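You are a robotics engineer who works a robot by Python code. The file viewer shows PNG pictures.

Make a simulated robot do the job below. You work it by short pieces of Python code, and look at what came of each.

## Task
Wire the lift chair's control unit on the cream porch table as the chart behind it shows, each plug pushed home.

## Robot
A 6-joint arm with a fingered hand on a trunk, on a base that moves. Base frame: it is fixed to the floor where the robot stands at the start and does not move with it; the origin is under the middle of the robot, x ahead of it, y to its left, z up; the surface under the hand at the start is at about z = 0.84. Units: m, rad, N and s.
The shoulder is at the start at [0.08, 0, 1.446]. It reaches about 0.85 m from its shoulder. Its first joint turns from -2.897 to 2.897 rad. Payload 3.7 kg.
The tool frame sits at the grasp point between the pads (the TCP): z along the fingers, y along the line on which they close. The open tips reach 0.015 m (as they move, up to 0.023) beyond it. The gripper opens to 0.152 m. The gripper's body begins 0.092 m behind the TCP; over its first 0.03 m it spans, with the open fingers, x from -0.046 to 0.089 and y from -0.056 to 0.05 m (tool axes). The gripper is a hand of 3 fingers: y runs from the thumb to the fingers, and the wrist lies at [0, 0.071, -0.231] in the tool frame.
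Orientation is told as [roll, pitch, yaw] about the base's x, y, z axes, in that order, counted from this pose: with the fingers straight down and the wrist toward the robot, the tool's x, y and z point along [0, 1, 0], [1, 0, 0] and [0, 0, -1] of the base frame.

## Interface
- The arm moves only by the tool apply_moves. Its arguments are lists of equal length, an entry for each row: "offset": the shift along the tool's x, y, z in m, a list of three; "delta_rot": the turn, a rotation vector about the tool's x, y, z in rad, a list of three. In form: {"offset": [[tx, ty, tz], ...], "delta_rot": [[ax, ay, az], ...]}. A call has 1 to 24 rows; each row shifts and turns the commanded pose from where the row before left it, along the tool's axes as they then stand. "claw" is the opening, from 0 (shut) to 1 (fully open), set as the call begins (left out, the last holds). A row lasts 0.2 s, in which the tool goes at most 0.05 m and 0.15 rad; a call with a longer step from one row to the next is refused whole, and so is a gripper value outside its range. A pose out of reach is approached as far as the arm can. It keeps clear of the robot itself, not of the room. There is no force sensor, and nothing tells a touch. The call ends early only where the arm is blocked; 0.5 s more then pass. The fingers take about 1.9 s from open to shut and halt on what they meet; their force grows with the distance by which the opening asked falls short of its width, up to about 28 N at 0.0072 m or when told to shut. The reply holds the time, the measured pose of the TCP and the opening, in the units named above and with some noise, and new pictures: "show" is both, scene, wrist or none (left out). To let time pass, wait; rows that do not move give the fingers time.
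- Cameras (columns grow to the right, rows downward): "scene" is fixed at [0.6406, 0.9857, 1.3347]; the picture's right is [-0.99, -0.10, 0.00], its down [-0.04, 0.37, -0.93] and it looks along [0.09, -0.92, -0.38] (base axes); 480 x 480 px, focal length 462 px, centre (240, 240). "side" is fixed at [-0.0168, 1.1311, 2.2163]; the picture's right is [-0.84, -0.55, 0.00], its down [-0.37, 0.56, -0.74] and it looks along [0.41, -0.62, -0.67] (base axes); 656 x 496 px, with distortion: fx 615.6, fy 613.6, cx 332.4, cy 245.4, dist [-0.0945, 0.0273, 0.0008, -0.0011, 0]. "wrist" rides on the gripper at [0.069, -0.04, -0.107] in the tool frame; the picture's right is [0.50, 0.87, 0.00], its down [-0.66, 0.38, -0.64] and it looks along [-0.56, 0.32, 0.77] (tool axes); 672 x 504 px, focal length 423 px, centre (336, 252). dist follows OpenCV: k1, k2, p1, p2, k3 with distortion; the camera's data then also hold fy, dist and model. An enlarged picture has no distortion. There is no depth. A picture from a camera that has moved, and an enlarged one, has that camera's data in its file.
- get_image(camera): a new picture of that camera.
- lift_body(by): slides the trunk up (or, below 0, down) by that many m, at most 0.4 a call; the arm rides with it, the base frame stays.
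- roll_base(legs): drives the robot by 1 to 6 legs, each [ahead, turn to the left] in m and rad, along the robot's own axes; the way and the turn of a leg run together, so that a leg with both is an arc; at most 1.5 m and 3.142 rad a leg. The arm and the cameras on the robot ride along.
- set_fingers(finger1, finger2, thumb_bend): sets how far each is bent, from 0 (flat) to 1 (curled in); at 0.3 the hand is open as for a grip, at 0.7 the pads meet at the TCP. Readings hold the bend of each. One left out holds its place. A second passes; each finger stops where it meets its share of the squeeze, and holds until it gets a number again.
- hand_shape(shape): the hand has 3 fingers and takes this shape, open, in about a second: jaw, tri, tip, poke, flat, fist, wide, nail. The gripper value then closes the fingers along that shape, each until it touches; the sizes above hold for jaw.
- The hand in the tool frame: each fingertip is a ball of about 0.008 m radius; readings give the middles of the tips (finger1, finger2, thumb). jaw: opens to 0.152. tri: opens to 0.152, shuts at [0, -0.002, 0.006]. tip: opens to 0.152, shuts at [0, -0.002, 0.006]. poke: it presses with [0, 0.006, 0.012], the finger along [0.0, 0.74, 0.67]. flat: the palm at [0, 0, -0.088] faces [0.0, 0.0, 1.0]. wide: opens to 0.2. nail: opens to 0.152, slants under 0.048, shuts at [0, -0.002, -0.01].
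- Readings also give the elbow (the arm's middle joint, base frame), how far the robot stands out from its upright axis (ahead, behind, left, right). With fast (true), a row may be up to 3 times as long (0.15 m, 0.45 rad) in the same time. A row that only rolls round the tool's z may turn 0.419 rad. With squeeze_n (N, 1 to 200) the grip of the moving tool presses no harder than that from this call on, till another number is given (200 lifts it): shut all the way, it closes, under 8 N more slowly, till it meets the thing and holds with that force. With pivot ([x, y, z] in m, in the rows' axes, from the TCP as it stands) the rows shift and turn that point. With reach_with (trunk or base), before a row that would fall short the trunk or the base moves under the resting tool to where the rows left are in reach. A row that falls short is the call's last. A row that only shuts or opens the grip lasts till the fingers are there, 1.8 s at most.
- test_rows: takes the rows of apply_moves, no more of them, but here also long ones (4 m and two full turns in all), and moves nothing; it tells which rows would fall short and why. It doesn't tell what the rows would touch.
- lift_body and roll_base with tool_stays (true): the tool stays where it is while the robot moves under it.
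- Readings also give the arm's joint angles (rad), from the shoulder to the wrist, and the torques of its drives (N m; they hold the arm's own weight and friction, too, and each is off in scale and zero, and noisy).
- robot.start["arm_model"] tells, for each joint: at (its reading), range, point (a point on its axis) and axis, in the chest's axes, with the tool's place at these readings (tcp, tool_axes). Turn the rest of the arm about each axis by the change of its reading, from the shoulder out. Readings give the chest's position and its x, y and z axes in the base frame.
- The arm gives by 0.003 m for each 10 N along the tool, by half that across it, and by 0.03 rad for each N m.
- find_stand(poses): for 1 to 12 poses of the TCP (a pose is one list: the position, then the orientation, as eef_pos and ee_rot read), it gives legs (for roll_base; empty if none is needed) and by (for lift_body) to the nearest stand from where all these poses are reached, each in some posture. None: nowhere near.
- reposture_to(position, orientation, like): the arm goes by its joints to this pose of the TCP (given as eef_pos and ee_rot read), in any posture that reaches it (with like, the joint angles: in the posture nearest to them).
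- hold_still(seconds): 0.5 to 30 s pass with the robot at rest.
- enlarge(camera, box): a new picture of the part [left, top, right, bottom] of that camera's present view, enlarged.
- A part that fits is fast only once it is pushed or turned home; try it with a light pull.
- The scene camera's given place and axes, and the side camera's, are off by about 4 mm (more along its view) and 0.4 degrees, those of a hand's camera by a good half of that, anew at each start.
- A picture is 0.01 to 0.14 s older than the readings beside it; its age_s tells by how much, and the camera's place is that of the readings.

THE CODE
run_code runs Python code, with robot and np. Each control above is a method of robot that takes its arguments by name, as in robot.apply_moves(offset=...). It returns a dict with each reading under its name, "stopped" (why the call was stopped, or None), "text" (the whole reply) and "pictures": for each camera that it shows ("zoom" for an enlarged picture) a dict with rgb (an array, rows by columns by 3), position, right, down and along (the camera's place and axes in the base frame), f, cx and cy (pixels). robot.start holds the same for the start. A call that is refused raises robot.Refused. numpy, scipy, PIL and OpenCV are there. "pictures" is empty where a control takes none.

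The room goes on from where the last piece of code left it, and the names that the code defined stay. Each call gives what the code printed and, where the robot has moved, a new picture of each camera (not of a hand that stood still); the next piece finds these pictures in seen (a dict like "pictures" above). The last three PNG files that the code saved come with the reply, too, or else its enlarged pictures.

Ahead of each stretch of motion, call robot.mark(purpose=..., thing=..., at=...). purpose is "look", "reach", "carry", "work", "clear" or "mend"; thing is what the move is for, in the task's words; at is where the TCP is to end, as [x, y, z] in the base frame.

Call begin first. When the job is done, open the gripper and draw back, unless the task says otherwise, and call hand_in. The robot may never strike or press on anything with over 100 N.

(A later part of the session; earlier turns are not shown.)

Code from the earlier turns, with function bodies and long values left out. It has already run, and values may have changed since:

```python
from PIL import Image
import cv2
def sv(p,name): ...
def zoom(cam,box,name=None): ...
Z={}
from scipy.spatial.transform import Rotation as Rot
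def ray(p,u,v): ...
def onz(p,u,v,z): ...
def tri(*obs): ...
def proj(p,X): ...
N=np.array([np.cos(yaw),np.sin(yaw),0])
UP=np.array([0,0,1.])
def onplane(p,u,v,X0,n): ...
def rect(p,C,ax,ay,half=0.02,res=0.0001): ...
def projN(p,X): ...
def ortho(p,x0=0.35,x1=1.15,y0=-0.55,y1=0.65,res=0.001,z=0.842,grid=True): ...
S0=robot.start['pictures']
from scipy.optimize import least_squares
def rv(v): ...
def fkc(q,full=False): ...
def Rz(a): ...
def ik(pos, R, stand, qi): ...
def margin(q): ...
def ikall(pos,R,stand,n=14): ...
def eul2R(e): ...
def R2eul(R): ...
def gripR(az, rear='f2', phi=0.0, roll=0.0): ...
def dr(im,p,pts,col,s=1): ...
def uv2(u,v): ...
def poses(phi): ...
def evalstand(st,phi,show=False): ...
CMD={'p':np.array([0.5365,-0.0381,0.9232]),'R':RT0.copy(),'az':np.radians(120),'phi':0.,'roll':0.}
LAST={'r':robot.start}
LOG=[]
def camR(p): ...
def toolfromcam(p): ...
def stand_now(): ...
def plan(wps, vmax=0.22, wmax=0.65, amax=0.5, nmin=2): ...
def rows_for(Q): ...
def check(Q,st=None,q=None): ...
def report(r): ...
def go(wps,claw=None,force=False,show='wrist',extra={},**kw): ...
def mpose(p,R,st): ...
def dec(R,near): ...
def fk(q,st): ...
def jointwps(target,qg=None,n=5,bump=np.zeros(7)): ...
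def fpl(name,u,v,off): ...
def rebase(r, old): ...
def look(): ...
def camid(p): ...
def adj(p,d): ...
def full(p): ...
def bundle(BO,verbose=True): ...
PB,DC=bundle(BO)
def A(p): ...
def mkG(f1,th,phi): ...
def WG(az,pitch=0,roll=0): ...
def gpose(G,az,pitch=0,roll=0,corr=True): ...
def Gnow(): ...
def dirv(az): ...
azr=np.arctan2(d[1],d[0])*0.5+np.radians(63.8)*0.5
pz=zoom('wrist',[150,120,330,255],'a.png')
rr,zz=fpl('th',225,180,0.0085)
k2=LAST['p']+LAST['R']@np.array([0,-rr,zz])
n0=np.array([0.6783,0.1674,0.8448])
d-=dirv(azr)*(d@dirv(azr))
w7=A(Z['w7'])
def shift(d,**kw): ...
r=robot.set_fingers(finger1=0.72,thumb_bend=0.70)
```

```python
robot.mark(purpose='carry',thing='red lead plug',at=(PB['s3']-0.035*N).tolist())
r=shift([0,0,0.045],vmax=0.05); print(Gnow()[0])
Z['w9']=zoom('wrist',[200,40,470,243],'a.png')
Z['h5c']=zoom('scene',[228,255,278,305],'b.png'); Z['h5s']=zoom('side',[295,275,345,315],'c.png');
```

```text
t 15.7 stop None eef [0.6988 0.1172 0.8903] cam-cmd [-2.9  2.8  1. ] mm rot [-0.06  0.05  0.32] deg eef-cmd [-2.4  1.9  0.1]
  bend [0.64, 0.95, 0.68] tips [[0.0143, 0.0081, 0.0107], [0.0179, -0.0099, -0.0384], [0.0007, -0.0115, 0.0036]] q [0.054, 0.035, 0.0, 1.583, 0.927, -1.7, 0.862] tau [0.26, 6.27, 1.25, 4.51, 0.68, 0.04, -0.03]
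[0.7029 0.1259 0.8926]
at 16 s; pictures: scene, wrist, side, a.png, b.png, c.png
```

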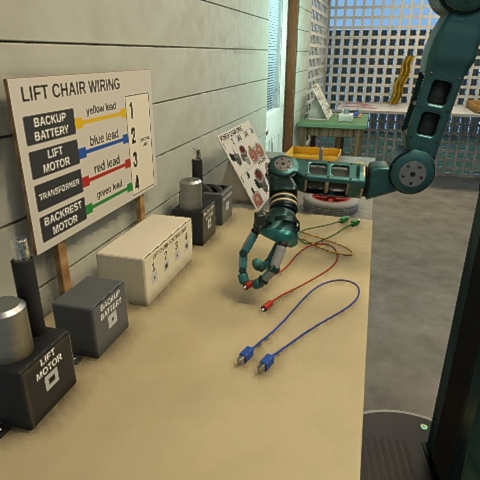

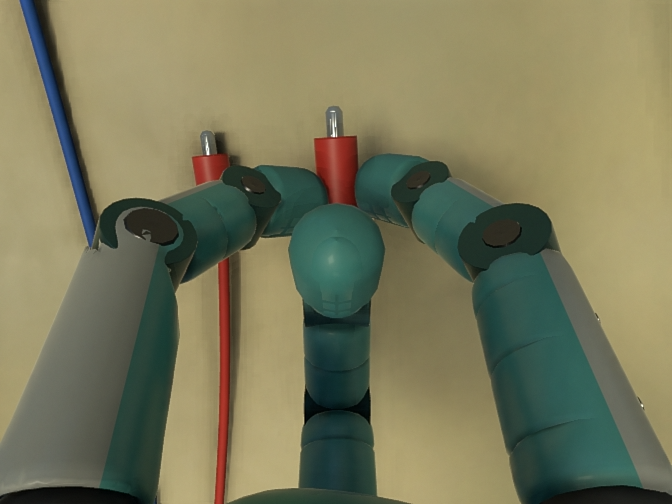

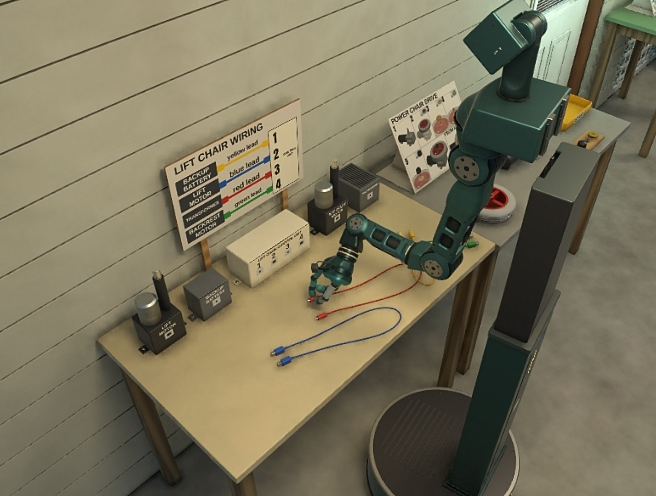

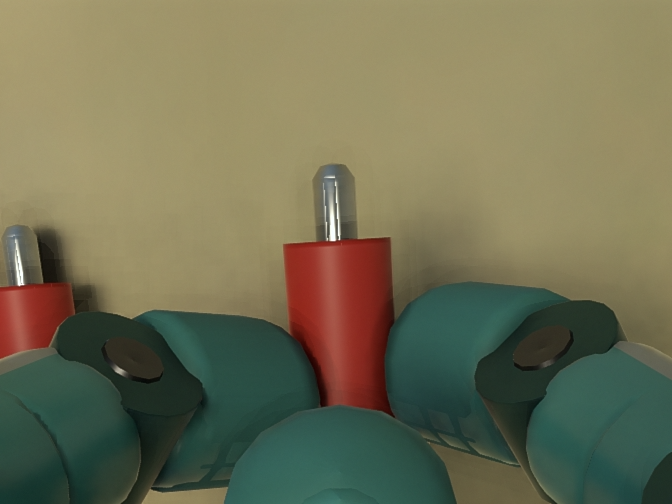

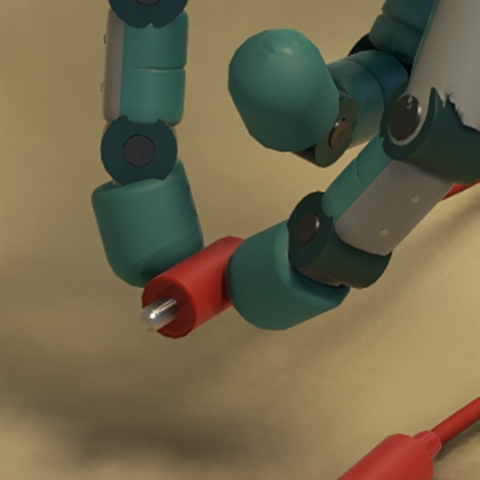

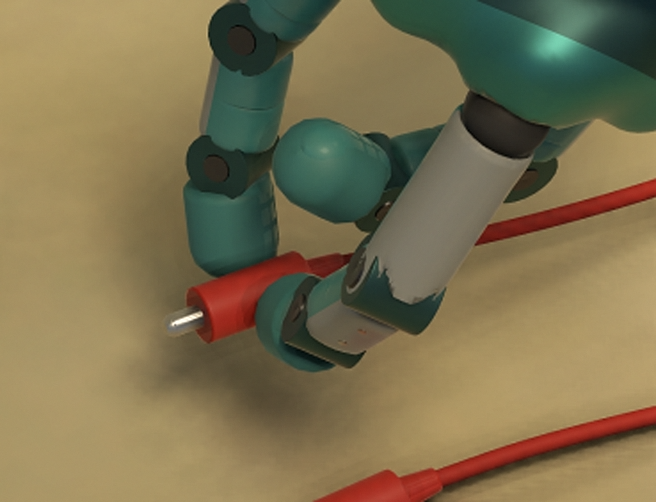

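```python
from scipy import ndimage as ndi
HUE={'red':(345,15),'yellow':(35,56),'green':(85,140),'blue':(205,245)}
def masks(rgb,col):
    im=cv2.GaussianBlur(rgb,(0,0),1.0).astype('f4')/255; h,s,v=cv2.split(cv2.cvtColor(im,cv2.COLOR_RGB2HSV))
    a,b=HUE[col]; hm=((h>a)|(h<b)) if a>b else ((h>a)&(h<b))
    smin={'red':0.55,'yellow':0.68,'green':0.42,'blue':0.35}[col]
    m=hm&(s>smin)&(v>0.12); m=ndi.binary_opening(m,iterations=2)
    f=(h>150)&(h<200)&(s>0.2); f=ndi.binary_opening(f,iterations=3)
    return m,ndi.binary_dilation(f,iterations=7)
DIM={'round':dict(L=0.028,r=0.007,pin=0.010),'flat':dict(L=0.028,hy=0.009,hz=0.007,rr=0.0015,pin=0.012)}
def sdf(X,kind,D):
    x=X[...,0]; rad=np.hypot(X[...,1],X[...,2])
    def cyl(x0,x1,r):
        a=rad-r; b=np.abs(x-(x0+x1)/2)-(x1-x0)/2
        return np.hypot(np.maximum(a,0),np.maximum(b,0))+np.minimum(np.maximum(a,b),0)
    rel=cyl(-D['L']-0.011,-D['L']+0.002,0.0039+(x+D['L']).clip(-0.011,0)*0.09)
    if kind=='round': body=cyl(-D['L'],0,D['r'])
    else:
        q=np.abs(X-[-D['L']/2,0,0])-(np.array([D['L']/2,D['hy'],D['hz']])-D['rr'])
        body=np.linalg.norm(np.maximum(q,0),axis=-1)+np.minimum(q.max(-1),0)-D['rr']
    return np.minimum(body,rel)
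def raysN(p,uv):
    d=p['along']+np.outer((uv[:,0]-p['cx'])/p['f'],p['right'])+np.outer((uv[:,1]-p['cy'])/p['f'],p['down']); return d/np.linalg.norm(d,axis=1)[:,None]
TS=np.arange(-0.028,0.0281,0.0005)
def raysdf(p,d,F,W,kind,D,off=(0,0)):
    o=p['position']+off[0]*p['right']+off[1]*p['down']; t0=d@(F-W[:,0]*0.016-o)
    X=o+d[:,None]*(t0[:,None]+TS)[...,None]; return sdf((X-F)@W,kind,D).min(1)
def fitplug(pics,col,F0,ang0,kind=None,free=(),tips=None,sig=0.0015,name=None,gate=0.004,pri=(0.006,0.25)):
    kind=kind or ('round' if col in('red','yellow') else 'flat'); D0=DIM[kind]; V=[]
    for p in pics:
        p=A(p); m,f=masks(p['rgb'],col); b=m&~ndi.binary_erosion(m,border_value=1)&~f; b[:3]=b[-3:]=False; b[:,:3]=b[:,-3:]=False
        vv,uu=np.nonzero(b); uv=np.c_[uu+.5,vv+.5]; V.append([p,uv,raysN(p,uv)])
    x=np.r_[F0,ang0,np.zeros(2*len(V)),[D0[k] for k in free]]; x0=x.copy(); nv=len(V)
    def un(x):
        D=dict(D0); D.update(zip(free,x[6+2*nv:])); return x[:3],WG(*x[3:6]),D
    for g in (gate,0.0015,0.0007):
        F,W,D=un(x); S=[]
        for i,(p,uv,d) in enumerate(V):
            k=np.nonzero(np.abs(raysdf(p,d,F,W,kind,D,x[6+2*i:8+2*i]))<g)[0]; S.append(k[::max(1,len(k)//150)])
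        def res(x):
            F,W,D=un(x); out=[]
            for i,(p,uv,d) in enumerate(V):
                o=x[6+2*i:8+2*i]; out.append(raysdf(p,d[S[i]],F,W,kind,D,o)/(0.0002 if camid(p)=='wrist' else 0.0003)); out.append(o/(0.0001 if i==0 else sig))
                if tips and tips[i] is not None:
                    T=F+W[:,0]*D['pin']-o[0]*p['right']-o[1]*p['down']; out.append((proj(p,T)-tips[i])/p['f']*np.linalg.norm(T-p['position'])/0.0002)
            out.append((x[:3]-x0[:3])/pri[0]); out.append((x[3:6]-x0[3:6])/pri[1]); return np.concatenate(out)
        s=least_squares(res,x,x_scale=np.r_[[.001]*3,[.05]*3,[.001]*(len(x)-6)],loss='cauchy',diff_step=None,max_nfev=40); x=s.x
    F,W,D=un(x); ims=[]
    for i,(p,uv,d) in enumerate(V):
        im=p['rgb'].copy(); o=x[6+2*i:8+2*i]; Fo=F-o[0]*p['right']-o[1]*p['down']; drawplug(im,p,Fo,W,kind,D)
        for u,v in uv[S[i]]: im[int(v),int(u)]=(255,255,255)
        ims.append(cv2.resize(im,(int(im.shape[1]*480/im.shape[0]),480)))
    if name: Image.fromarray(np.hstack(ims)).save(name)
    print('fit F',F,'az,pitch,roll',np.degrees(x[3:6]).round(1),'offs',(x[6:6+2*nv]*1000).round(1),{k:round(D[k],4) for k in free},'n',[len(k) for k in S],'med',np.median(np.abs(s.fun)).round(2))
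    return dict(F=F,W=W,ang=x[3:6],D=D,offs=x[6:6+2*nv].reshape(-1,2),kind=kind,tip=F+W[:,0]*D['pin'])
def drawplug(im,p,F,W,kind,D,col=(0,255,255)):
    def ln(pts):
        u,v=projN(p,F+np.array(pts)@W.T); cv2.polylines(im,[np.round(np.c_[u-.5,v-.5]*16).astype(np.int32)],False,col,1,cv2.LINE_AA,4)
    t=np.linspace(0,2*np.pi,33)
    if kind=='round':
        for x,r in ((0,D['r']),(-D['L'],D['r']),(0,0.00275),(D['pin'],0.0015)): ln(np.c_[x+0*t,r*np.cos(t),r*np.sin(t)])
    else:
        sq=np.array([[1,1],[1,-1],[-1,-1],[-1,1],[1,1]])
        for x,a,b in ((0,D['hy'],D['hz']),(-D['L'],D['hy'],D['hz']),(0,0.006,0.004),(D['pin'],0.005,0.002)): ln(np.c_[[x]*5,sq*[a,b]])
        for s_ in sq[:4]: ln([[0,s_[0]*D['hy'],s_[1]*D['hz']],[-D['L'],s_[0]*D['hy'],s_[1]*D['hz']]])
    ln([[-D['L'],0,0],[D['pin'],0,0]])
X,e=tri((A(Z['w9']),333,165),(A(Z['h5c']),148,321),(A(Z['h5s']),168,327)); print(X,e)
f=fitplug([Z['w9'],Z['h5c'],Z['h5s']],'red',X-0.01*dirv(azr),[azr,0.1,0],tips=[(333,164),(148,321),(168,327)],name='a.png')
Gp,Wg=Gnow(); print('in G frame',Wg.T@(f['F']-Gp),Wg.T@f['W'][:,0])
```

```text
[0.7177 0.149  0.8838] [0.0003408931837200976, 0.00018758813178102734, 0.00046367372696339953]
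fit F [0.7145 0.1406 0.8761] az,pitch,roll [63.4  6.7 -0. ] offs [ 0.   0.  -0.8  6.5 -1.1  4.8] {} n [264, 139, 171] med 0.4
in G frame [ 0.0182 -0.004  -0.0167] [ 0.994  -0.0061  0.1092]
at 16 s; pictures: a.png
```

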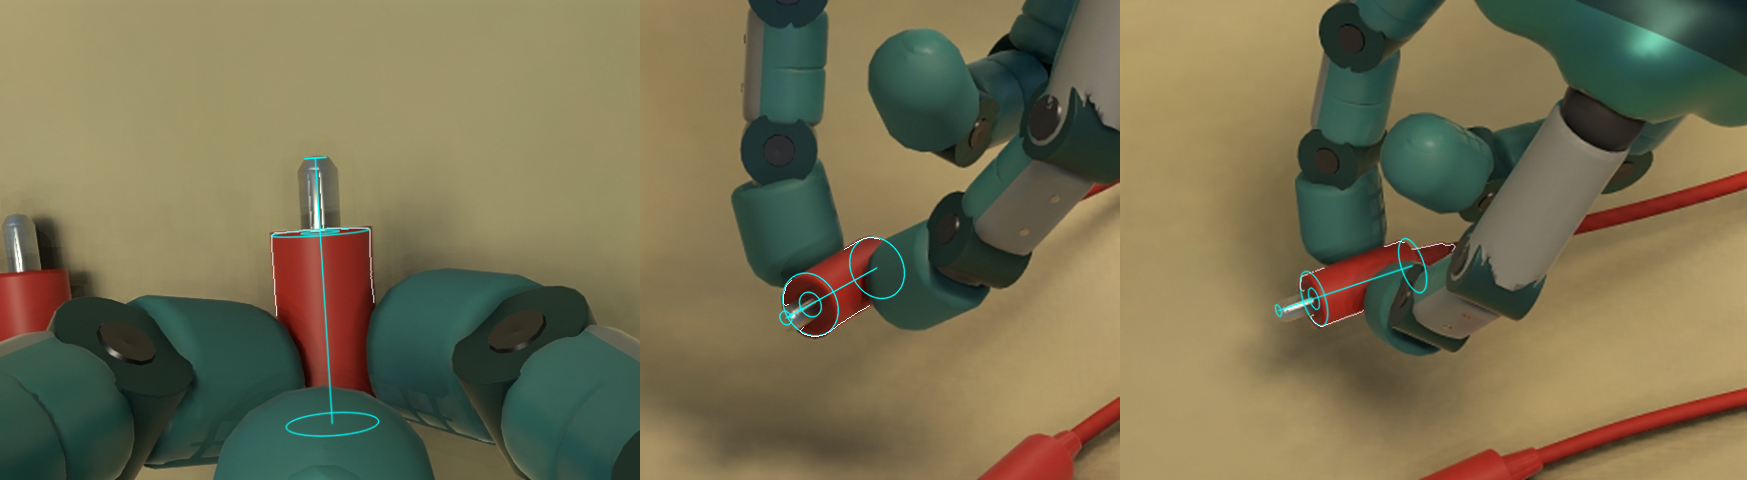

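```python
import inspect
def fitplug(pics,col,F0,ang0,kind=None,free=(),tips=None,sig=0.0012,name=None,gate=0.004,pri=(0.006,0.25),zfix=None):
    kind=kind or ('round' if col in('red','yellow') else 'flat'); D0=DIM[kind]; V=[]
    for p in pics:
        p=A(p); m,f=masks(p['rgb'],col); b=m&~ndi.binary_erosion(m,border_value=1)&~f; b[:3]=b[-3:]=False; b[:,:3]=b[:,-3:]=False
        vv,uu=np.nonzero(b); uv=np.c_[uu+.5,vv+.5]; V.append([p,uv,raysN(p,uv)])
    nv=len(V); x=np.r_[F0,ang0,np.zeros(3*nv),[D0[k] for k in free]]; x0=x.copy()
    def un(x):
        D=dict(D0); D.update(zip(free,x[6+3*nv:])); return x[:3],WG(*x[3:6]),D
    for g in (gate,0.0015,0.0007):
        F,W,D=un(x); S=[]
        for i,(p,uv,d) in enumerate(V):
            k=np.nonzero(np.abs(raysdf(p,d,F,W,kind,D,x[6+3*i:8+3*i]))<g)[0]; S.append(k[::max(1,len(k)//130)])
        def res(x):
            F,W,D=un(x); out=[]
            for i,(p,uv,d) in enumerate(V):
                o=x[6+3*i:8+3*i]; e=(raysdf(p,d[S[i]],F,W,kind,D,o)-x[8+3*i])/(g/3.5)
                out.append(0.6*np.sign(e)*np.sqrt(np.log1p(e*e))); out.append(o/(0.0001 if i==0 else sig)); out.append([x[8+3*i]/0.00015])
                if tips and tips[i] is not None:
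                    T=F+W[:,0]*D['pin']-o[0]*p['right']-o[1]*p['down']; out.append((proj(p,T)-tips[i])/p['f']*np.linalg.norm(T-p['position'])/0.0002)
            out.append((x[:3]-x0[:3])/pri[0]); out.append((x[3:6]-x0[3:6])/pri[1])
            if zfix is not None: out.append([(x[2]-zfix)/0.0003])
            return np.concatenate(out)
        s=least_squares(res,x,x_scale=np.r_[[.001]*3,[.05]*3,[.001]*(len(x)-6)],max_nfev=30); x=s.x
    F,W,D=un(x); ims=[]
    for i,(p,uv,d) in enumerate(V):
        im=p['rgb'].copy(); o=x[6+3*i:8+3*i]; Fo=F-o[0]*p['right']-o[1]*p['down']; drawplug(im,p,Fo,W,kind,D)
        for u,v in uv[S[i]]: im[int(v),int(u)]=(255,255,255)
        ims.append(cv2.resize(im,(int(im.shape[1]*480/im.shape[0]),480)))
    if name: Image.fromarray(np.hstack(ims)).save(name)
    print('fit F',F,'az,pitch,roll',np.degrees(x[3:6]).round(1),'offs',(x[6:6+3*nv]*1000).round(1),{k:round(D[k],4) for k in free},'n',[len(k) for k in S],'med',np.median(np.abs(s.fun)).round(2))
    return dict(F=F,W=W,ang=x[3:6],D=D,offs=x[6:6+3*nv].reshape(-1,3),kind=kind,tip=F+W[:,0]*D['pin'])
f0=fitplug([Z['w5'],Z['r_c'],Z['r_s']],'red',[0.7102,0.1414,0.846],[azr,0,0],free=('r','L','pin'),tips=[(428,73),(84,244),(150,261)],name='b.png')
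DIM['round']=f0['D']
fb=fitplug([Z['cb'],Z['sb']],'blue',[0.7015,0.332,0.847],[azr,0,np.pi/2],free=('hy','hz','L'),name='c.png')
f=fitplug([Z['w9'],Z['h5c'],Z['h5s']],'red',X-0.01*dirv(azr),[azr,0.1,0],tips=[(333,164),(148,321),(168,327)],name='a.png')
Gp,Wg=Gnow(); print('in G frame',Wg.T@(f['F']-Gp),Wg.T@f['W'][:,0])
for t in LAST['r']['fingertips']: print(f['W'].T@(LAST['p']+LAST['R']@np.array(t)-f['F']))
```

```text
fit F [0.7101 0.1413 0.8452] az,pitch,roll [63.7  0.3 -0. ] offs [ 0.  -0.  -0.1  0.3 -0.5 -0.1  0.2 -0.2 -0.1] {'r': np.float64(0.0068), 'L': np.float64(0.0277), 'pin': np.float64(0.0093)} n [141, 177, 134] med 0.18
fit F [0.7018 0.3306 0.8462] az,pitch,roll [63.5 -0.5 91.2] offs [ 0.  -0.  -0.3  0.   0.  -0.3] {'hy': np.float64(0.0083), 'hz': np.float64(0.0067), 'L': np.float64(0.0269)} n [245, 189] med 0.15
fit F [0.7134 0.141  0.8836] az,pitch,roll [63.1  4.6  0. ] offs [ 0.  -0.  -0.   0.6 -0.4 -0.1 -0.3 -0.1 -0.2] {} n [132, 142, 177] med 0.2
in G frame [ 0.0181 -0.0028 -0.0091] [ 0.9972 -0.0115  0.0742]
[-0.0156 -0.0127  0.0059]
[-0.0231  0.01    0.0526]
[-0.0186  0.0119  0.0074]
at 16 s; pictures: b.png, c.png, a.png
```

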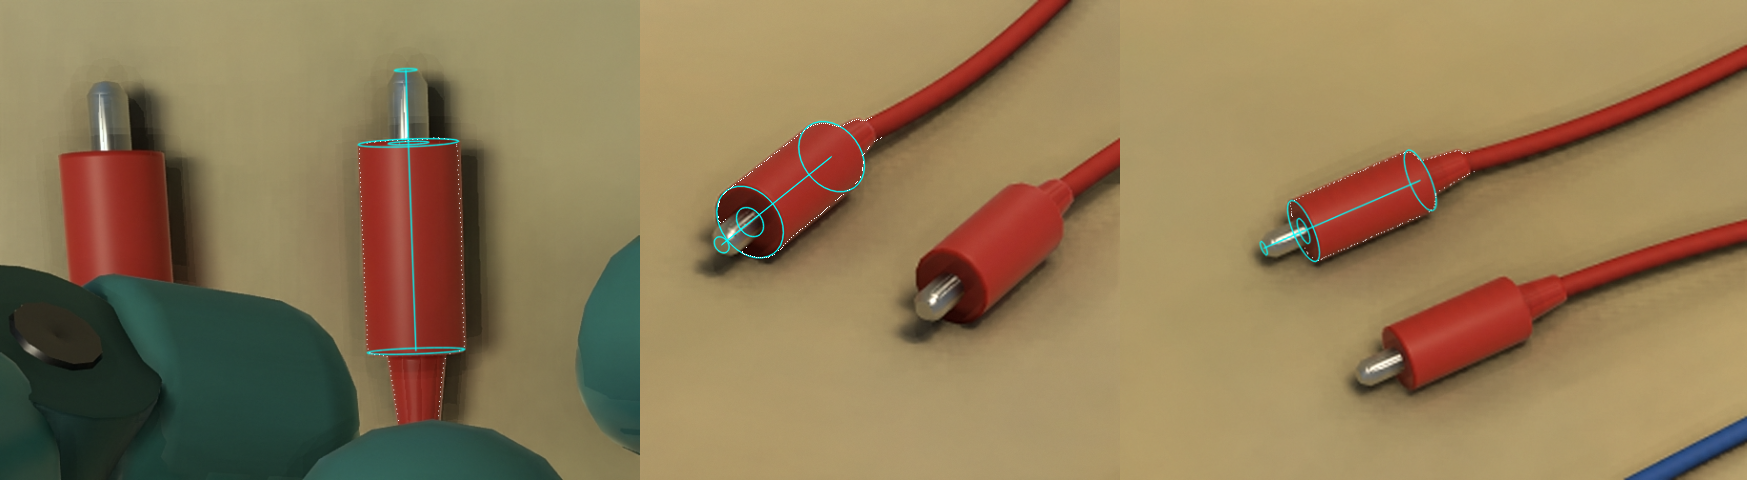

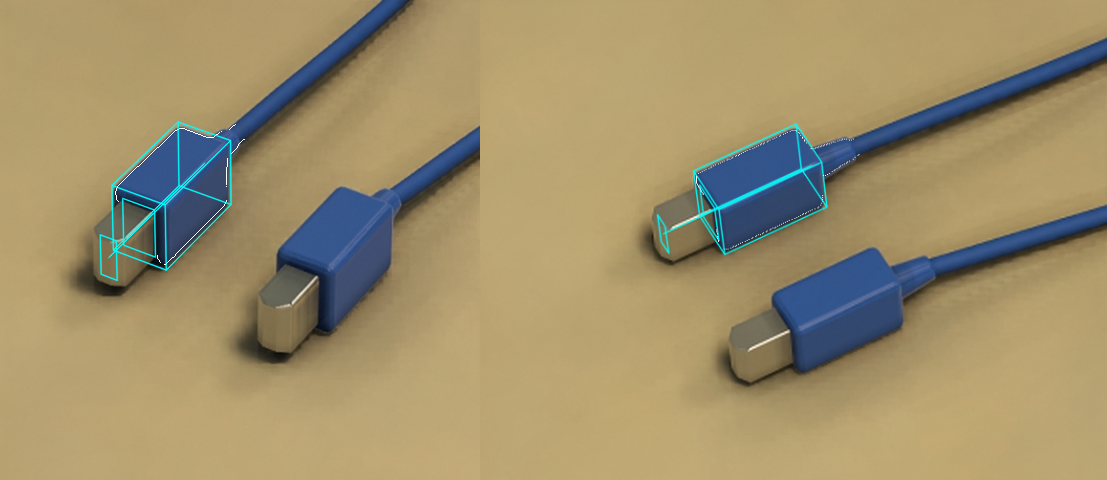

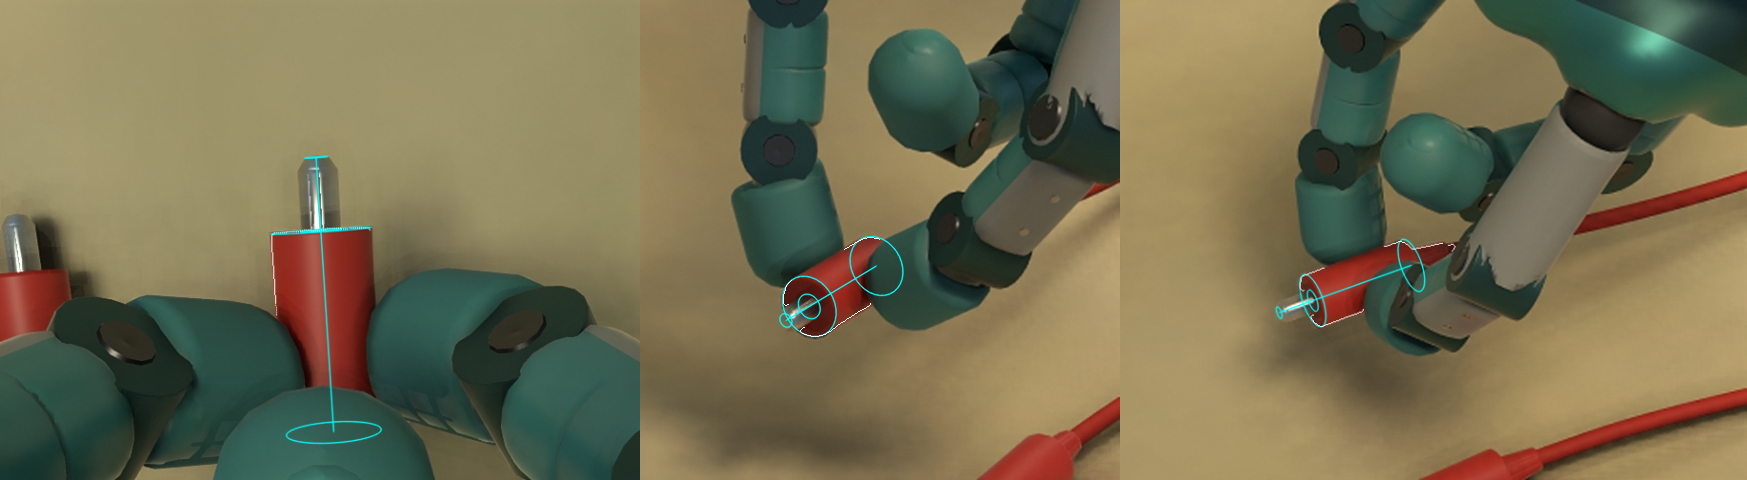

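```python
DIM['round']=dict(L=0.0277,r=0.0068,pin=0.0094); DIM['flat']=dict(L=0.0266,hy=0.0082,hz=0.0066,rr=0.0013,pin=0.0125)
yaw=np.radians(-9.94); N=dirv(yaw); L=np.cross(UP,N)
HOLD={}
def sethold(f):
    HOLD.update(F=LAST['R'].T@(f['F']-LAST['p']),W=LAST['R'].T@f['W'],kind=f['kind'],pin=f['D']['pin'])
def held():
    F=LAST['p']+LAST['R']@HOLD['F']; W=LAST['R']@HOLD['W']; az,ph,ro=Rot.from_matrix(W).as_euler('ZYX'); return F,np.array([az,-ph,ro])
def ppose(tip,az=None,pitch=0,roll=0,corr=True):
    az=yaw if az is None else az
    W=WG(az,pitch,roll); R=W@HOLD['W'].T; Tt=HOLD['F']+HOLD['W'][:,0]*HOLD['pin']; d=np.zeros(3)
    if corr:
        dR=LAST['R']@CMD['R'].T; d=(LAST['p']+LAST['R']@Tt)-(CMD['p']+CMD['R']@Tt); R=dR.T@R
    return (np.array(tip)-d-R@Tt,)+dec(R,az)
def boxaround(cam,X,half):
    p=S0[cam]; u,v=proj(A(p),X); d=(X-p['position'])@p['along']; h=half*p['f']/d; H,Wd=p['rgb'].shape[:2]; hx=h*Wd/H
    return [int(max(0,u-hx)),int(max(0,v-h)),int(min(Wd,u+hx+1)),int(min(H,v+h+1))]
def views(X,half=0.045,wbox=(200,0,470,203)):
    return [zoom('wrist',wbox),zoom('scene',boxaround('scene',X,half)),zoom('side',boxaround('side',X,half))]
def montage(ps,name): Image.fromarray(np.hstack([cv2.resize(p['rgb'],(int(p['rgb'].shape[1]*504/p['rgb'].shape[0]),504)) for p in ps])).save(name)
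sethold(f)
t=ppose(PB['s3']-0.02*N); print(t[0],np.degrees(t[1:]))
mid=((CMD['p']+t[0])/2+[-0.01,0,0.012],(CMD['az']*0.4+t[1]*0.6),(CMD['phi']+t[2])/2,(CMD['roll']+t[3])/2)
print(check(plan([mid,t])))
r=go([mid,t],vmax=0.12,wmax=0.55)
V=views(PB['s3']-0.015*N); F,ang=held(); print(F,np.degrees(ang))
sv(V[0],'a.png'); sv(V[1],'b.png'); sv(V[2],'c.png')
```

```text
[0.8357 0.0211 0.8967] [-14.0891  24.1664  -9.9165]
{'n': 12, 'margin': 0.336, 'err': 0.0, 'jump': 0.15, 'q': array([-0.09,  0.2 ,  1.43,  0.32, -0.83,  2.1 ])}
t 18.8 stop None eef [0.8331 0.0214 0.8971] cam-cmd [-0.7  0.5  1.2] mm rot [-0.36 -0.09  0.34] deg eef-cmd [-2.6  0.3  0.4]
  bend [0.64, 0.95, 0.68] tips [[0.0143, 0.0081, 0.0107], [0.0179, -0.0099, -0.0384], [0.0007, -0.0115, 0.0036]] q [-0.086, 0.199, 0.0, 1.438, 0.319, -0.831, 2.093] tau [-0.73, 8.85, 0.72, 6.71, 0.09, 0.66, -0.09]
[0.8606 0.014  0.8883] [-9.9107  0.19   -0.2704]
at 19 s; pictures: scene, wrist, side, a.png, b.png, c.png
```

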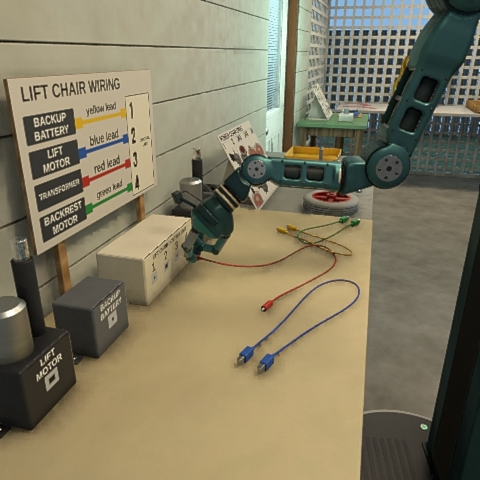

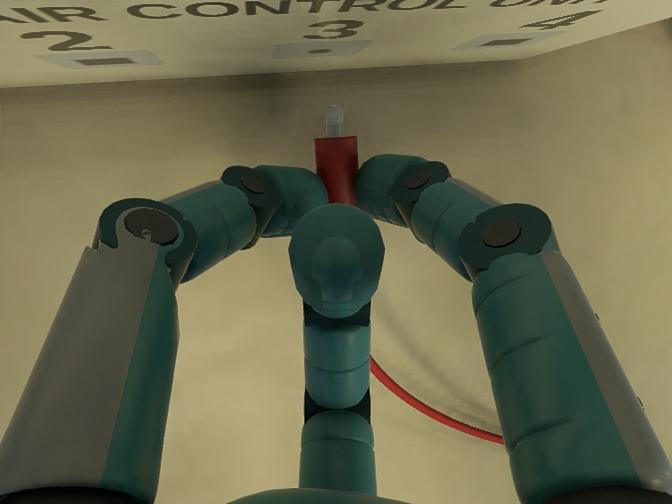

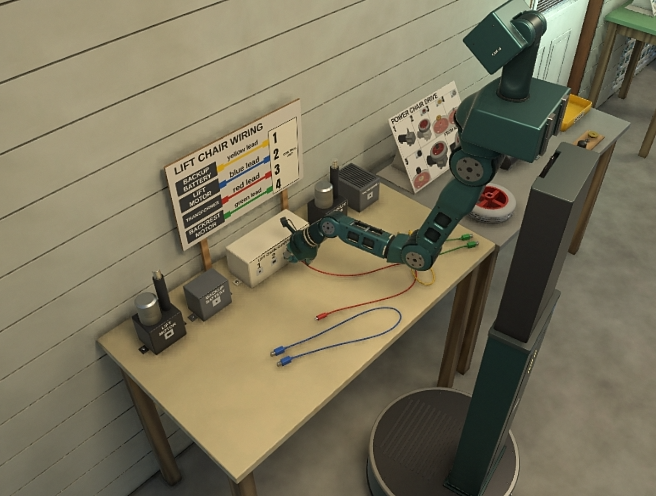

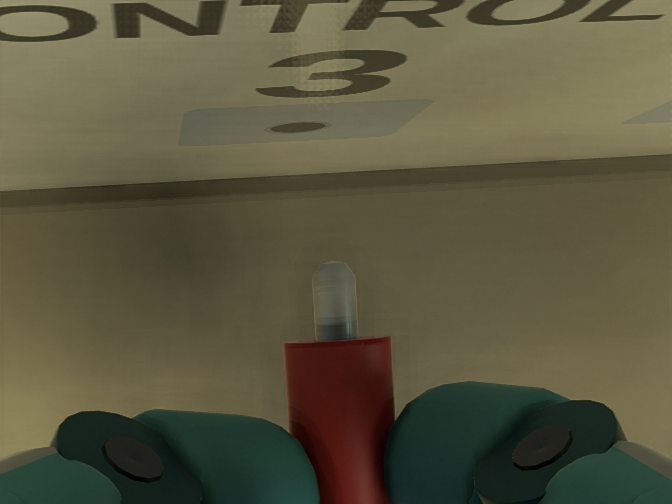

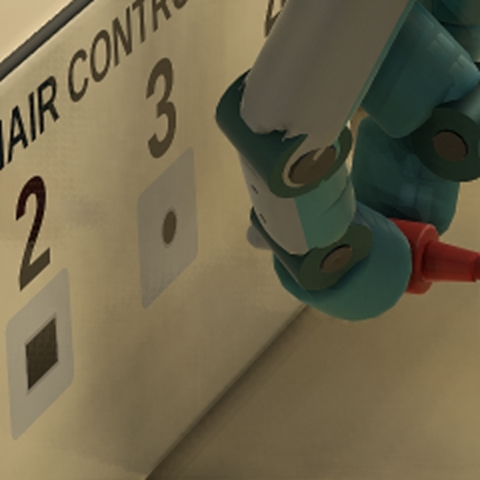

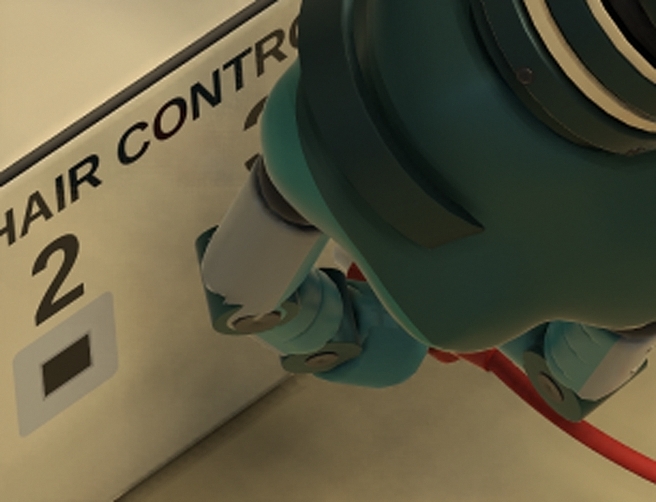

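```python
def nlz(v): return np.array([v@N,v@L,v[2]])*1000
def tri2(a,b):
    # point on the wrist ray that lies nearest the other ray
    X,e=tri(a,b); o,d=ray(*a); return o+d*((X-o)@d),e[0]*2
Sx,e=tri2((A(V[0]),298,127),(A(V[1]),169,227)); print('socket',Sx,e,nlz(Sx-PB['s3']))
Tx,e=tri2((A(V[0]),334,262),(A(V[1]),248.5,235)); print('tip',Tx,e)
f=fitplug(V[:2],'red',F,ang,tips=[(334,262),None],name='a.png'); print('fit tip',f['tip'],'model tip',F+WG(*ang)[:,0]*0.0094)
print(nlz(Sx-Tx),nlz(Sx-f['tip']))
pw=full(V[0]); s2=onz(A(pw),104,61,Sx[2]); s4=onz(A(pw),503,42,Sx[2]); d=s2-s4; print(np.linalg.norm(d),np.degrees(np.arctan2(d[1],d[0]))-90)
```

```text
socket [0.886  0.0127 0.8887] 0.0007635156417606557 [-1.3942  1.3983  0.772 ]
tip [0.87   0.0119 0.8876] 0.0011563948422863514
fit F [0.8606 0.0137 0.8879] az,pitch,roll [-10.5   0.8  -0.3] offs [-0.  -0.  -0.3  1.3 -0.4 -0.3] {} n [257, 136] med 0.17
fit tip [0.8699 0.012  0.888 ] model tip [0.8698 0.0124 0.8883]
[15.5519  3.542   1.1306] [15.7169  3.4357  0.717 ]
0.11998469229375586 -9.611207810210132
at 19 s; pictures: a.png
```

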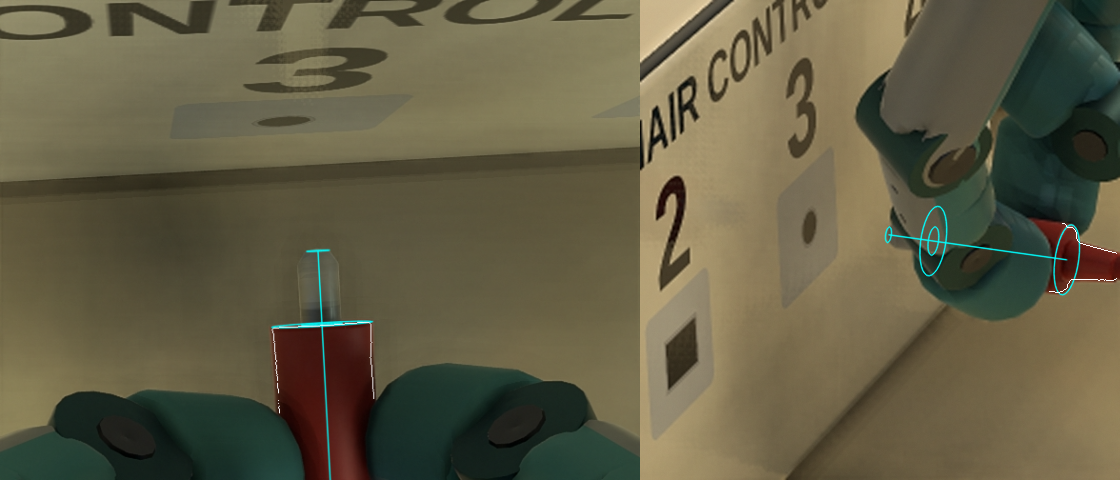

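```python
def sh(n=0,l=0,z=0,**kw): return shift((n*N+l*L+z*UP)/1000,**kw)
robot.mark(purpose='work',thing='red lead plug into socket 3',at=(CMD['p']+0.026*N).tolist())
r=sh(12.6,3.5,0.9,vmax=0.03)
V=views(PB['s3']-0.012*N,half=0.035,wbox=(255,60,415,180)); montage(V[:2],'a.png')
```

```text
t 19.8 stop None eef [0.8459 0.0243 0.8976] cam-cmd [-1.   2.1  0.3] mm rot [-0.37 -0.14  0.37] deg eef-cmd [-2.8  1.9  0. ]
  bend [0.64, 0.95, 0.68] tips [[0.0143, 0.0081, 0.0107], [0.0179, -0.0099, -0.0384], [0.0007, -0.0115, 0.0036]] q [-0.087, 0.239, 0.0, 1.384, 0.323, -0.817, 2.089] tau [-0.2, 9.63, 1.07, 6.0, 0.09, 0.81, -0.09]
at 20 s; pictures: scene, wrist, side, a.png
```

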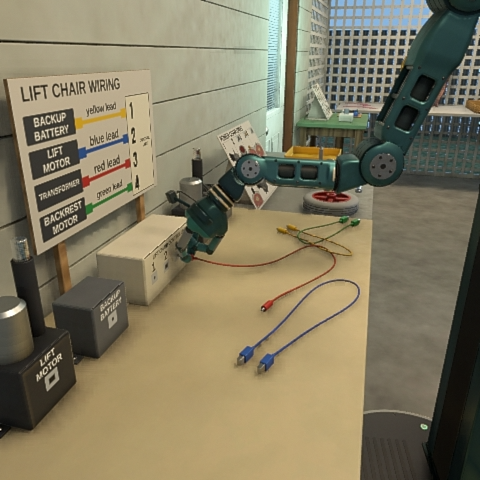

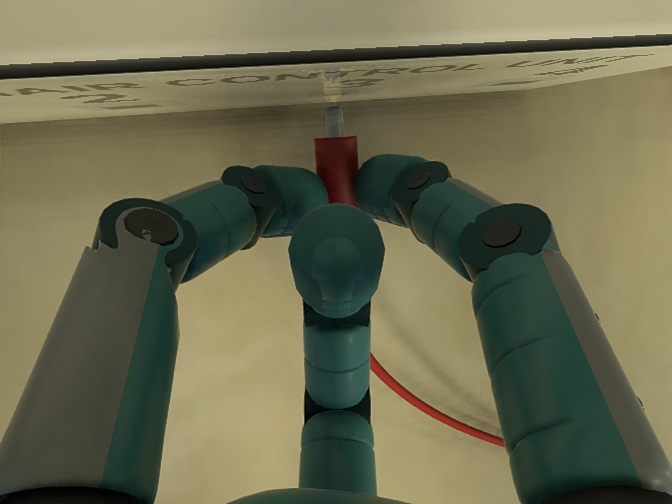

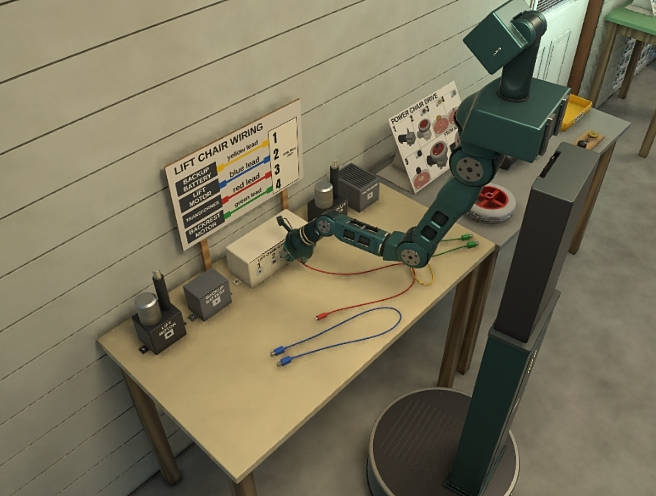

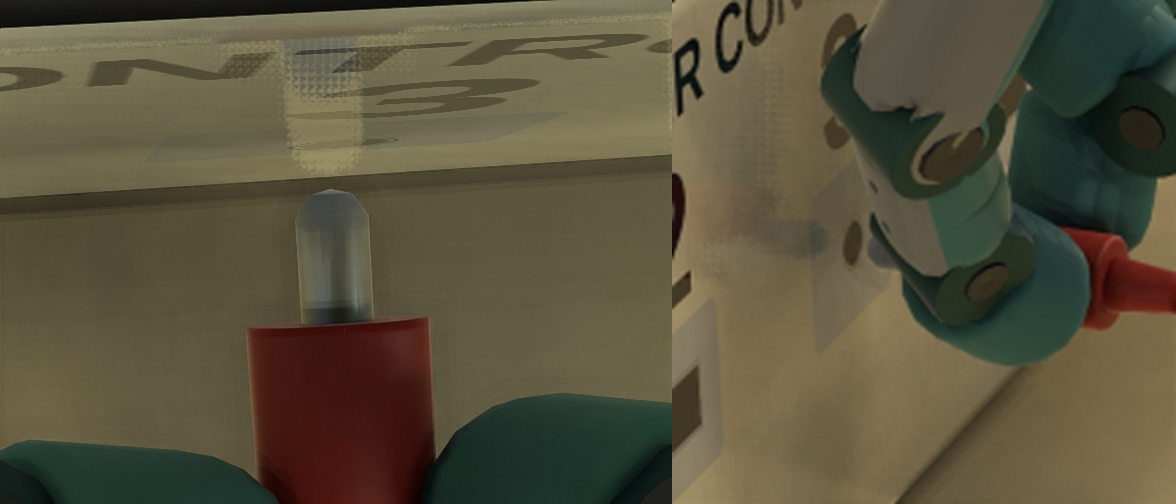

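```python
def ms(u,v): return ((u-672)*480/504,v*480/504)
Sx,e=tri2((A(V[0]),343,144),(A(V[1]),*ms(852,242))); Tx,e2=tri2((A(V[0]),331,191),(A(V[1]),*ms(868,251))); d=nlz(Sx-Tx); print(Sx,e,e2,d)
F,ang=held(); f=fitplug(V[:2],'red',F,ang,tips=[(331,191),None]); print(nlz(Sx-f['tip']))
```

```text
[0.8858 0.0136 0.8893] 0.0007147499533338091 0.0009878518267935688 [ 3.174  -1.0177  0.5411]
fit F [0.8735 0.0168 0.8892] az,pitch,roll [-10.3   1.6  -0.3] offs [-0.  -0.  -0.3  0.9  0.1 -0.2] {} n [156, 177] med 0.21
[ 3.3195 -1.0329 -0.2056]
at 20 s; pictures: none, as the robot has not moved
```

```python
def rel(n=0,l=0,z=0): return (CMD['p']+(n*N+l*L+z*UP)/1000,CMD['az'],CMD['phi'],CMD['roll'])
p_pre=LAST['p'].copy()
r=go([rel(2,-1.0,0.2),rel(16,-1.0,0.2)],vmax=0.015); print('moved',nlz(LAST['p']-p_pre))
V=views(PB['s3']-0.018*N,half=0.035,wbox=(255,90,415,210)); montage(V,'a.png')
```

```text
t 21.5 stop None eef [0.8608 0.0195 0.9001] cam-cmd [-0.8  0.8  1.8] mm rot [-0.44 -0.17  0.33] deg eef-cmd [-3.5  0.9  2.3]
  bend [0.7, 0.95, 0.69] tips [[0.005, 0.0033, 0.0083], [0.0179, -0.0099, -0.0384], [-0.0002, -0.0092, 0.0031]] q [-0.073, 0.29, 0.0, 1.316, 0.34, -0.805, 2.063] tau [-1.13, 10.87, 1.37, 6.37, 0.22, 0.74, 0.1]
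moved [16.3893 -2.2514  1.7041]
at 22 s; pictures: scene, wrist, side, a.png
```

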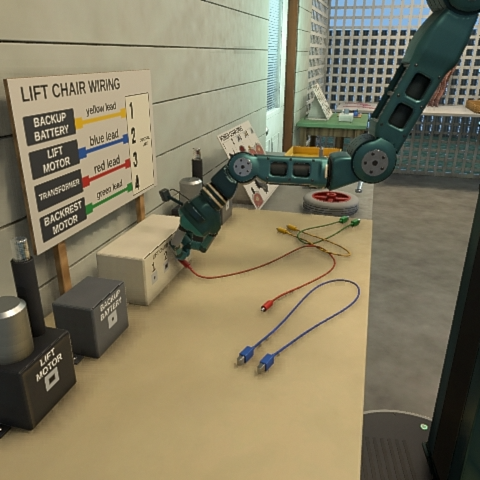

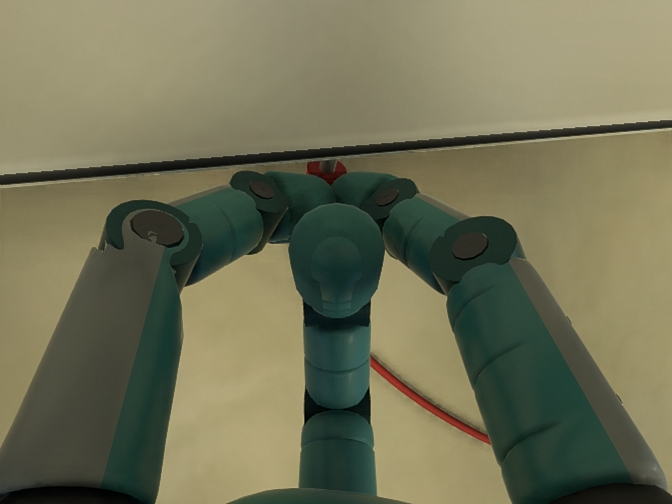

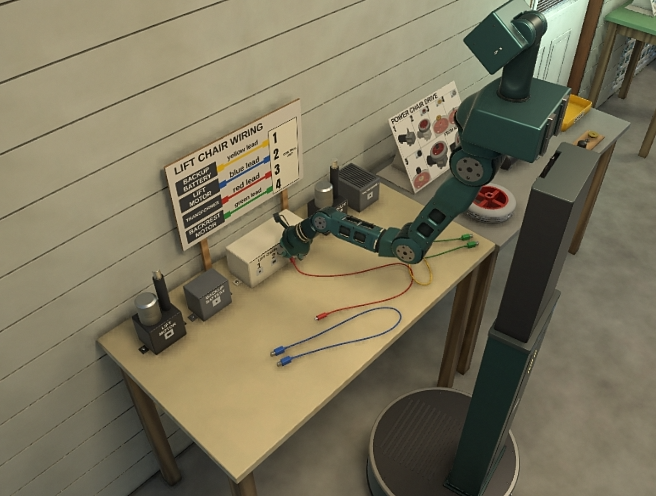

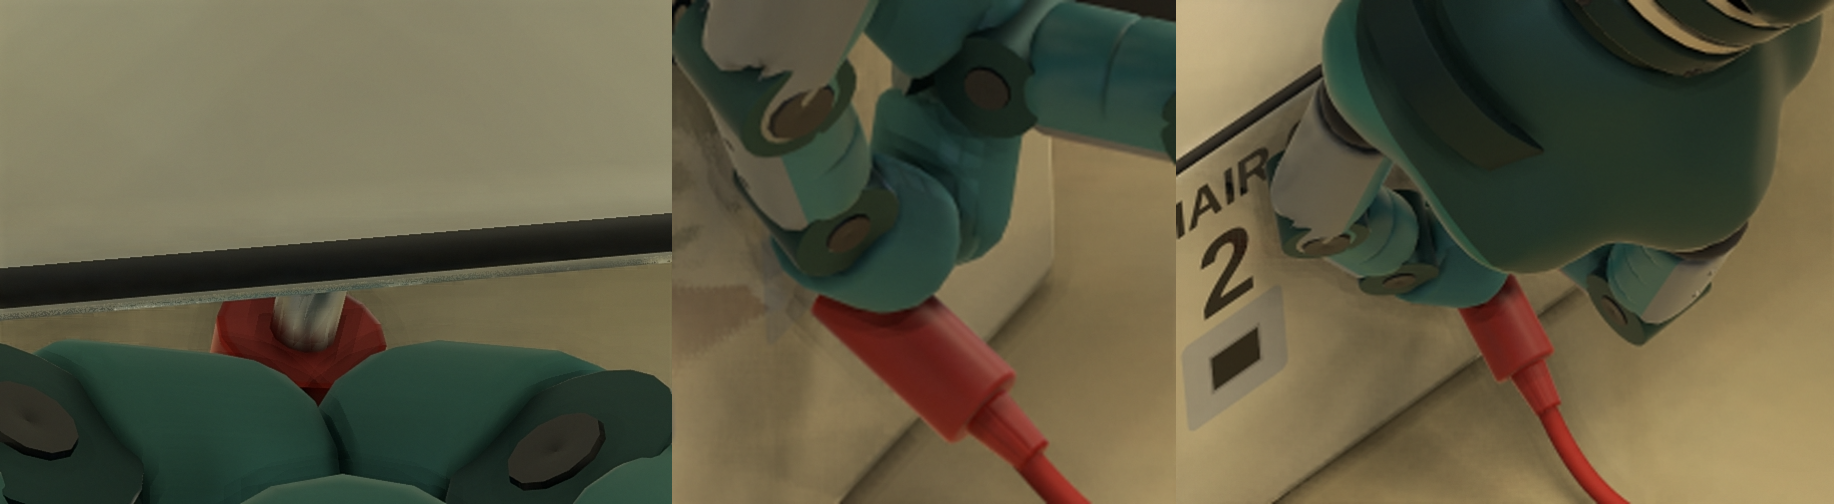

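```python
def links(nm,k1,k2,tip):
    a=np.array(fpl(nm,*k1,0.0098)); b=np.array(fpl(nm,*k2,0.0085)); c=np.array([np.hypot(*tip[:2]),tip[2]]); o=np.array([0.042,-0.092])
    an=[np.degrees(np.arctan2(-(q[0]-p[0]),q[1]-p[1])) for p,q in ((o,a),(a,b),(b,c))]; print(nm,a,b,c,np.round(an,1),np.linalg.norm(b-a).round(4),np.linalg.norm(c-b).round(4))
links('f1',(560,215),(457,166),[0.0211,0.0125,0.0061]); links('f1',(502,233),(419,179),[0.0143,0.0081,0.0107]); links('f1',(470,245),(387,197),[0.005,0.0033,0.0083])
links('th',(68,208),(194,165),[0.0003,-0.0275,0.0015]); links('th',(112,215),(229,177),[0,-0.0154,-0.0002]); links('th',(150,226),(253,185),[0.0007,-0.0115,0.0036]); links('th',(156,227),(263,189),[0,-0.0092,0.0031])
V=views(PB['s3']-0.018*N-0.012*UP,half=0.045,wbox=(255,110,415,230))
f=fitplug([V[1],V[2],V[0]],'red',PB['s3']-0.005*N-0.006*UP,[yaw,0.6,0],name='a.png',gate=0.006,pri=(0.01,0.5)); print(nlz(f['tip']-Sx),nlz(f['F']-Sx))
for t in LAST['r']['fingertips']: print(f['W'].T@(LAST['p']+LAST['R']@np.array(t)-f['F']))
```

```text
f1 [ 0.0524 -0.0431] [ 0.0397 -0.0111] [0.0245 0.0061] [-12.   21.6  41.4] 0.0344 0.0229
f1 [ 0.0422 -0.0418] [ 0.0297 -0.0089] [0.0164 0.0107] [-0.2 20.8 34.1] 0.0352 0.0237
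f1 [ 0.0359 -0.0416] [ 0.0203 -0.0102] [0.006  0.0083] [ 6.9 26.4 37.7] 0.0351 0.0234
th [ 0.0592 -0.0457] [ 0.0446 -0.015 ] [0.0275 0.0015] [-20.4  25.4  46. ] 0.034 0.0238
th [ 0.0528 -0.0433] [ 0.0361 -0.0133] [ 0.0154 -0.0002] [-12.5  29.1  57.7] 0.0343 0.0245
th [ 0.0463 -0.0422] [ 0.0299 -0.012 ] [0.0115 0.0036] [-4.9 28.5 49.7] 0.0344 0.0241
th [ 0.0453 -0.0419] [ 0.0271 -0.0117] [0.0092 0.0031] [-3.8 31.1 50.4] 0.0353 0.0232
fit F [0.8802 0.016  0.8836] az,pitch,roll [-20.7  34.8   0. ] offs [ 0.  -0.  -0.2 -1.2 -0.1 -0.2 -0.5 -1.  -0. ] {} n [230, 244, 184] med 0.23
[ 1.6621  0.0313 -0.2956] [-5.9165  1.4743 -5.6661]
[-0.0024 -0.0084  0.0145]
[0.0212 0.005  0.0568]
[-0.0025  0.0056  0.0183]
at 22 s; pictures: a.png
```

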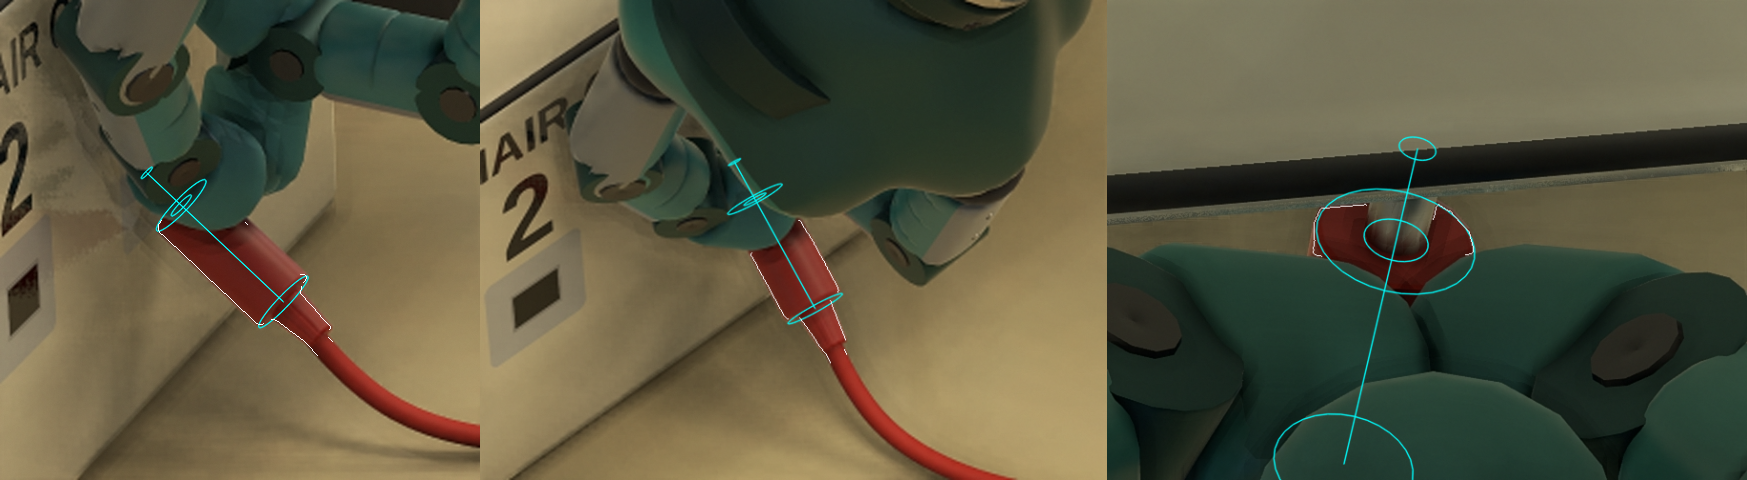

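```python
fh=f; Gt=fh['F']-0.018*fh['W'][:,0]; print(Gt)
azh=fh['ang'][0]
t1=gpose(Gt+0.022*fh['W'][:,2]-0.002*N,azh,np.radians(22)); print(nlz(t1[0]-CMD['p']),check(plan([t1])),nlz(Gnow()[0]-Gt))
robot.mark(purpose='mend',thing='red lead plug',at=gpose(Gt,azh,np.radians(22))[0].tolist())
r=go([rel(-6,0,1),t1],vmax=0.04,wmax=0.4)
r=robot.set_fingers(finger1=0.61,thumb_bend=0.58); report(r); look()
V=views(Gt,half=0.05,wbox=(235,90,435,240))
f=fitplug(V,'red',fh['F'],fh['ang'],name='a.png')
for t in LAST['r']['fingertips']: print(f['W'].T@(LAST['p']+LAST['R']@np.array(t)-f['F']))
```

```text
[0.8664 0.0213 0.8733]
[-19.4204   6.702  -12.8389] {'n': 7, 'margin': 0.0, 'err': 0.1727, 'jump': 0.54, 'q': array([-0.33,  0.13,  1.21, -1.2 , -0.25,  3.  ])} [ 6.5572 -2.762  26.9911]
Traceback (most recent call last):
  File "code44", line 6, in <module>
    r=go([rel(-6,0,1),t1],vmax=0.04,wmax=0.4)
  File "code18", line 44, in go
    if c['err']>0.002 and not force: raise RuntimeError(str(c))
                                     ^^^^^^^^^^^^^^^^^^^^^^^^^^
RuntimeError: {'n': 8, 'margin': 0.0, 'err': 0.1727, 'jump': 0.49, 'q': array([-0.33,  0.13,  1.21, -1.2 , -0.25,  3.  ])}
at 22 s; pictures: none, as the robot has not moved
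```

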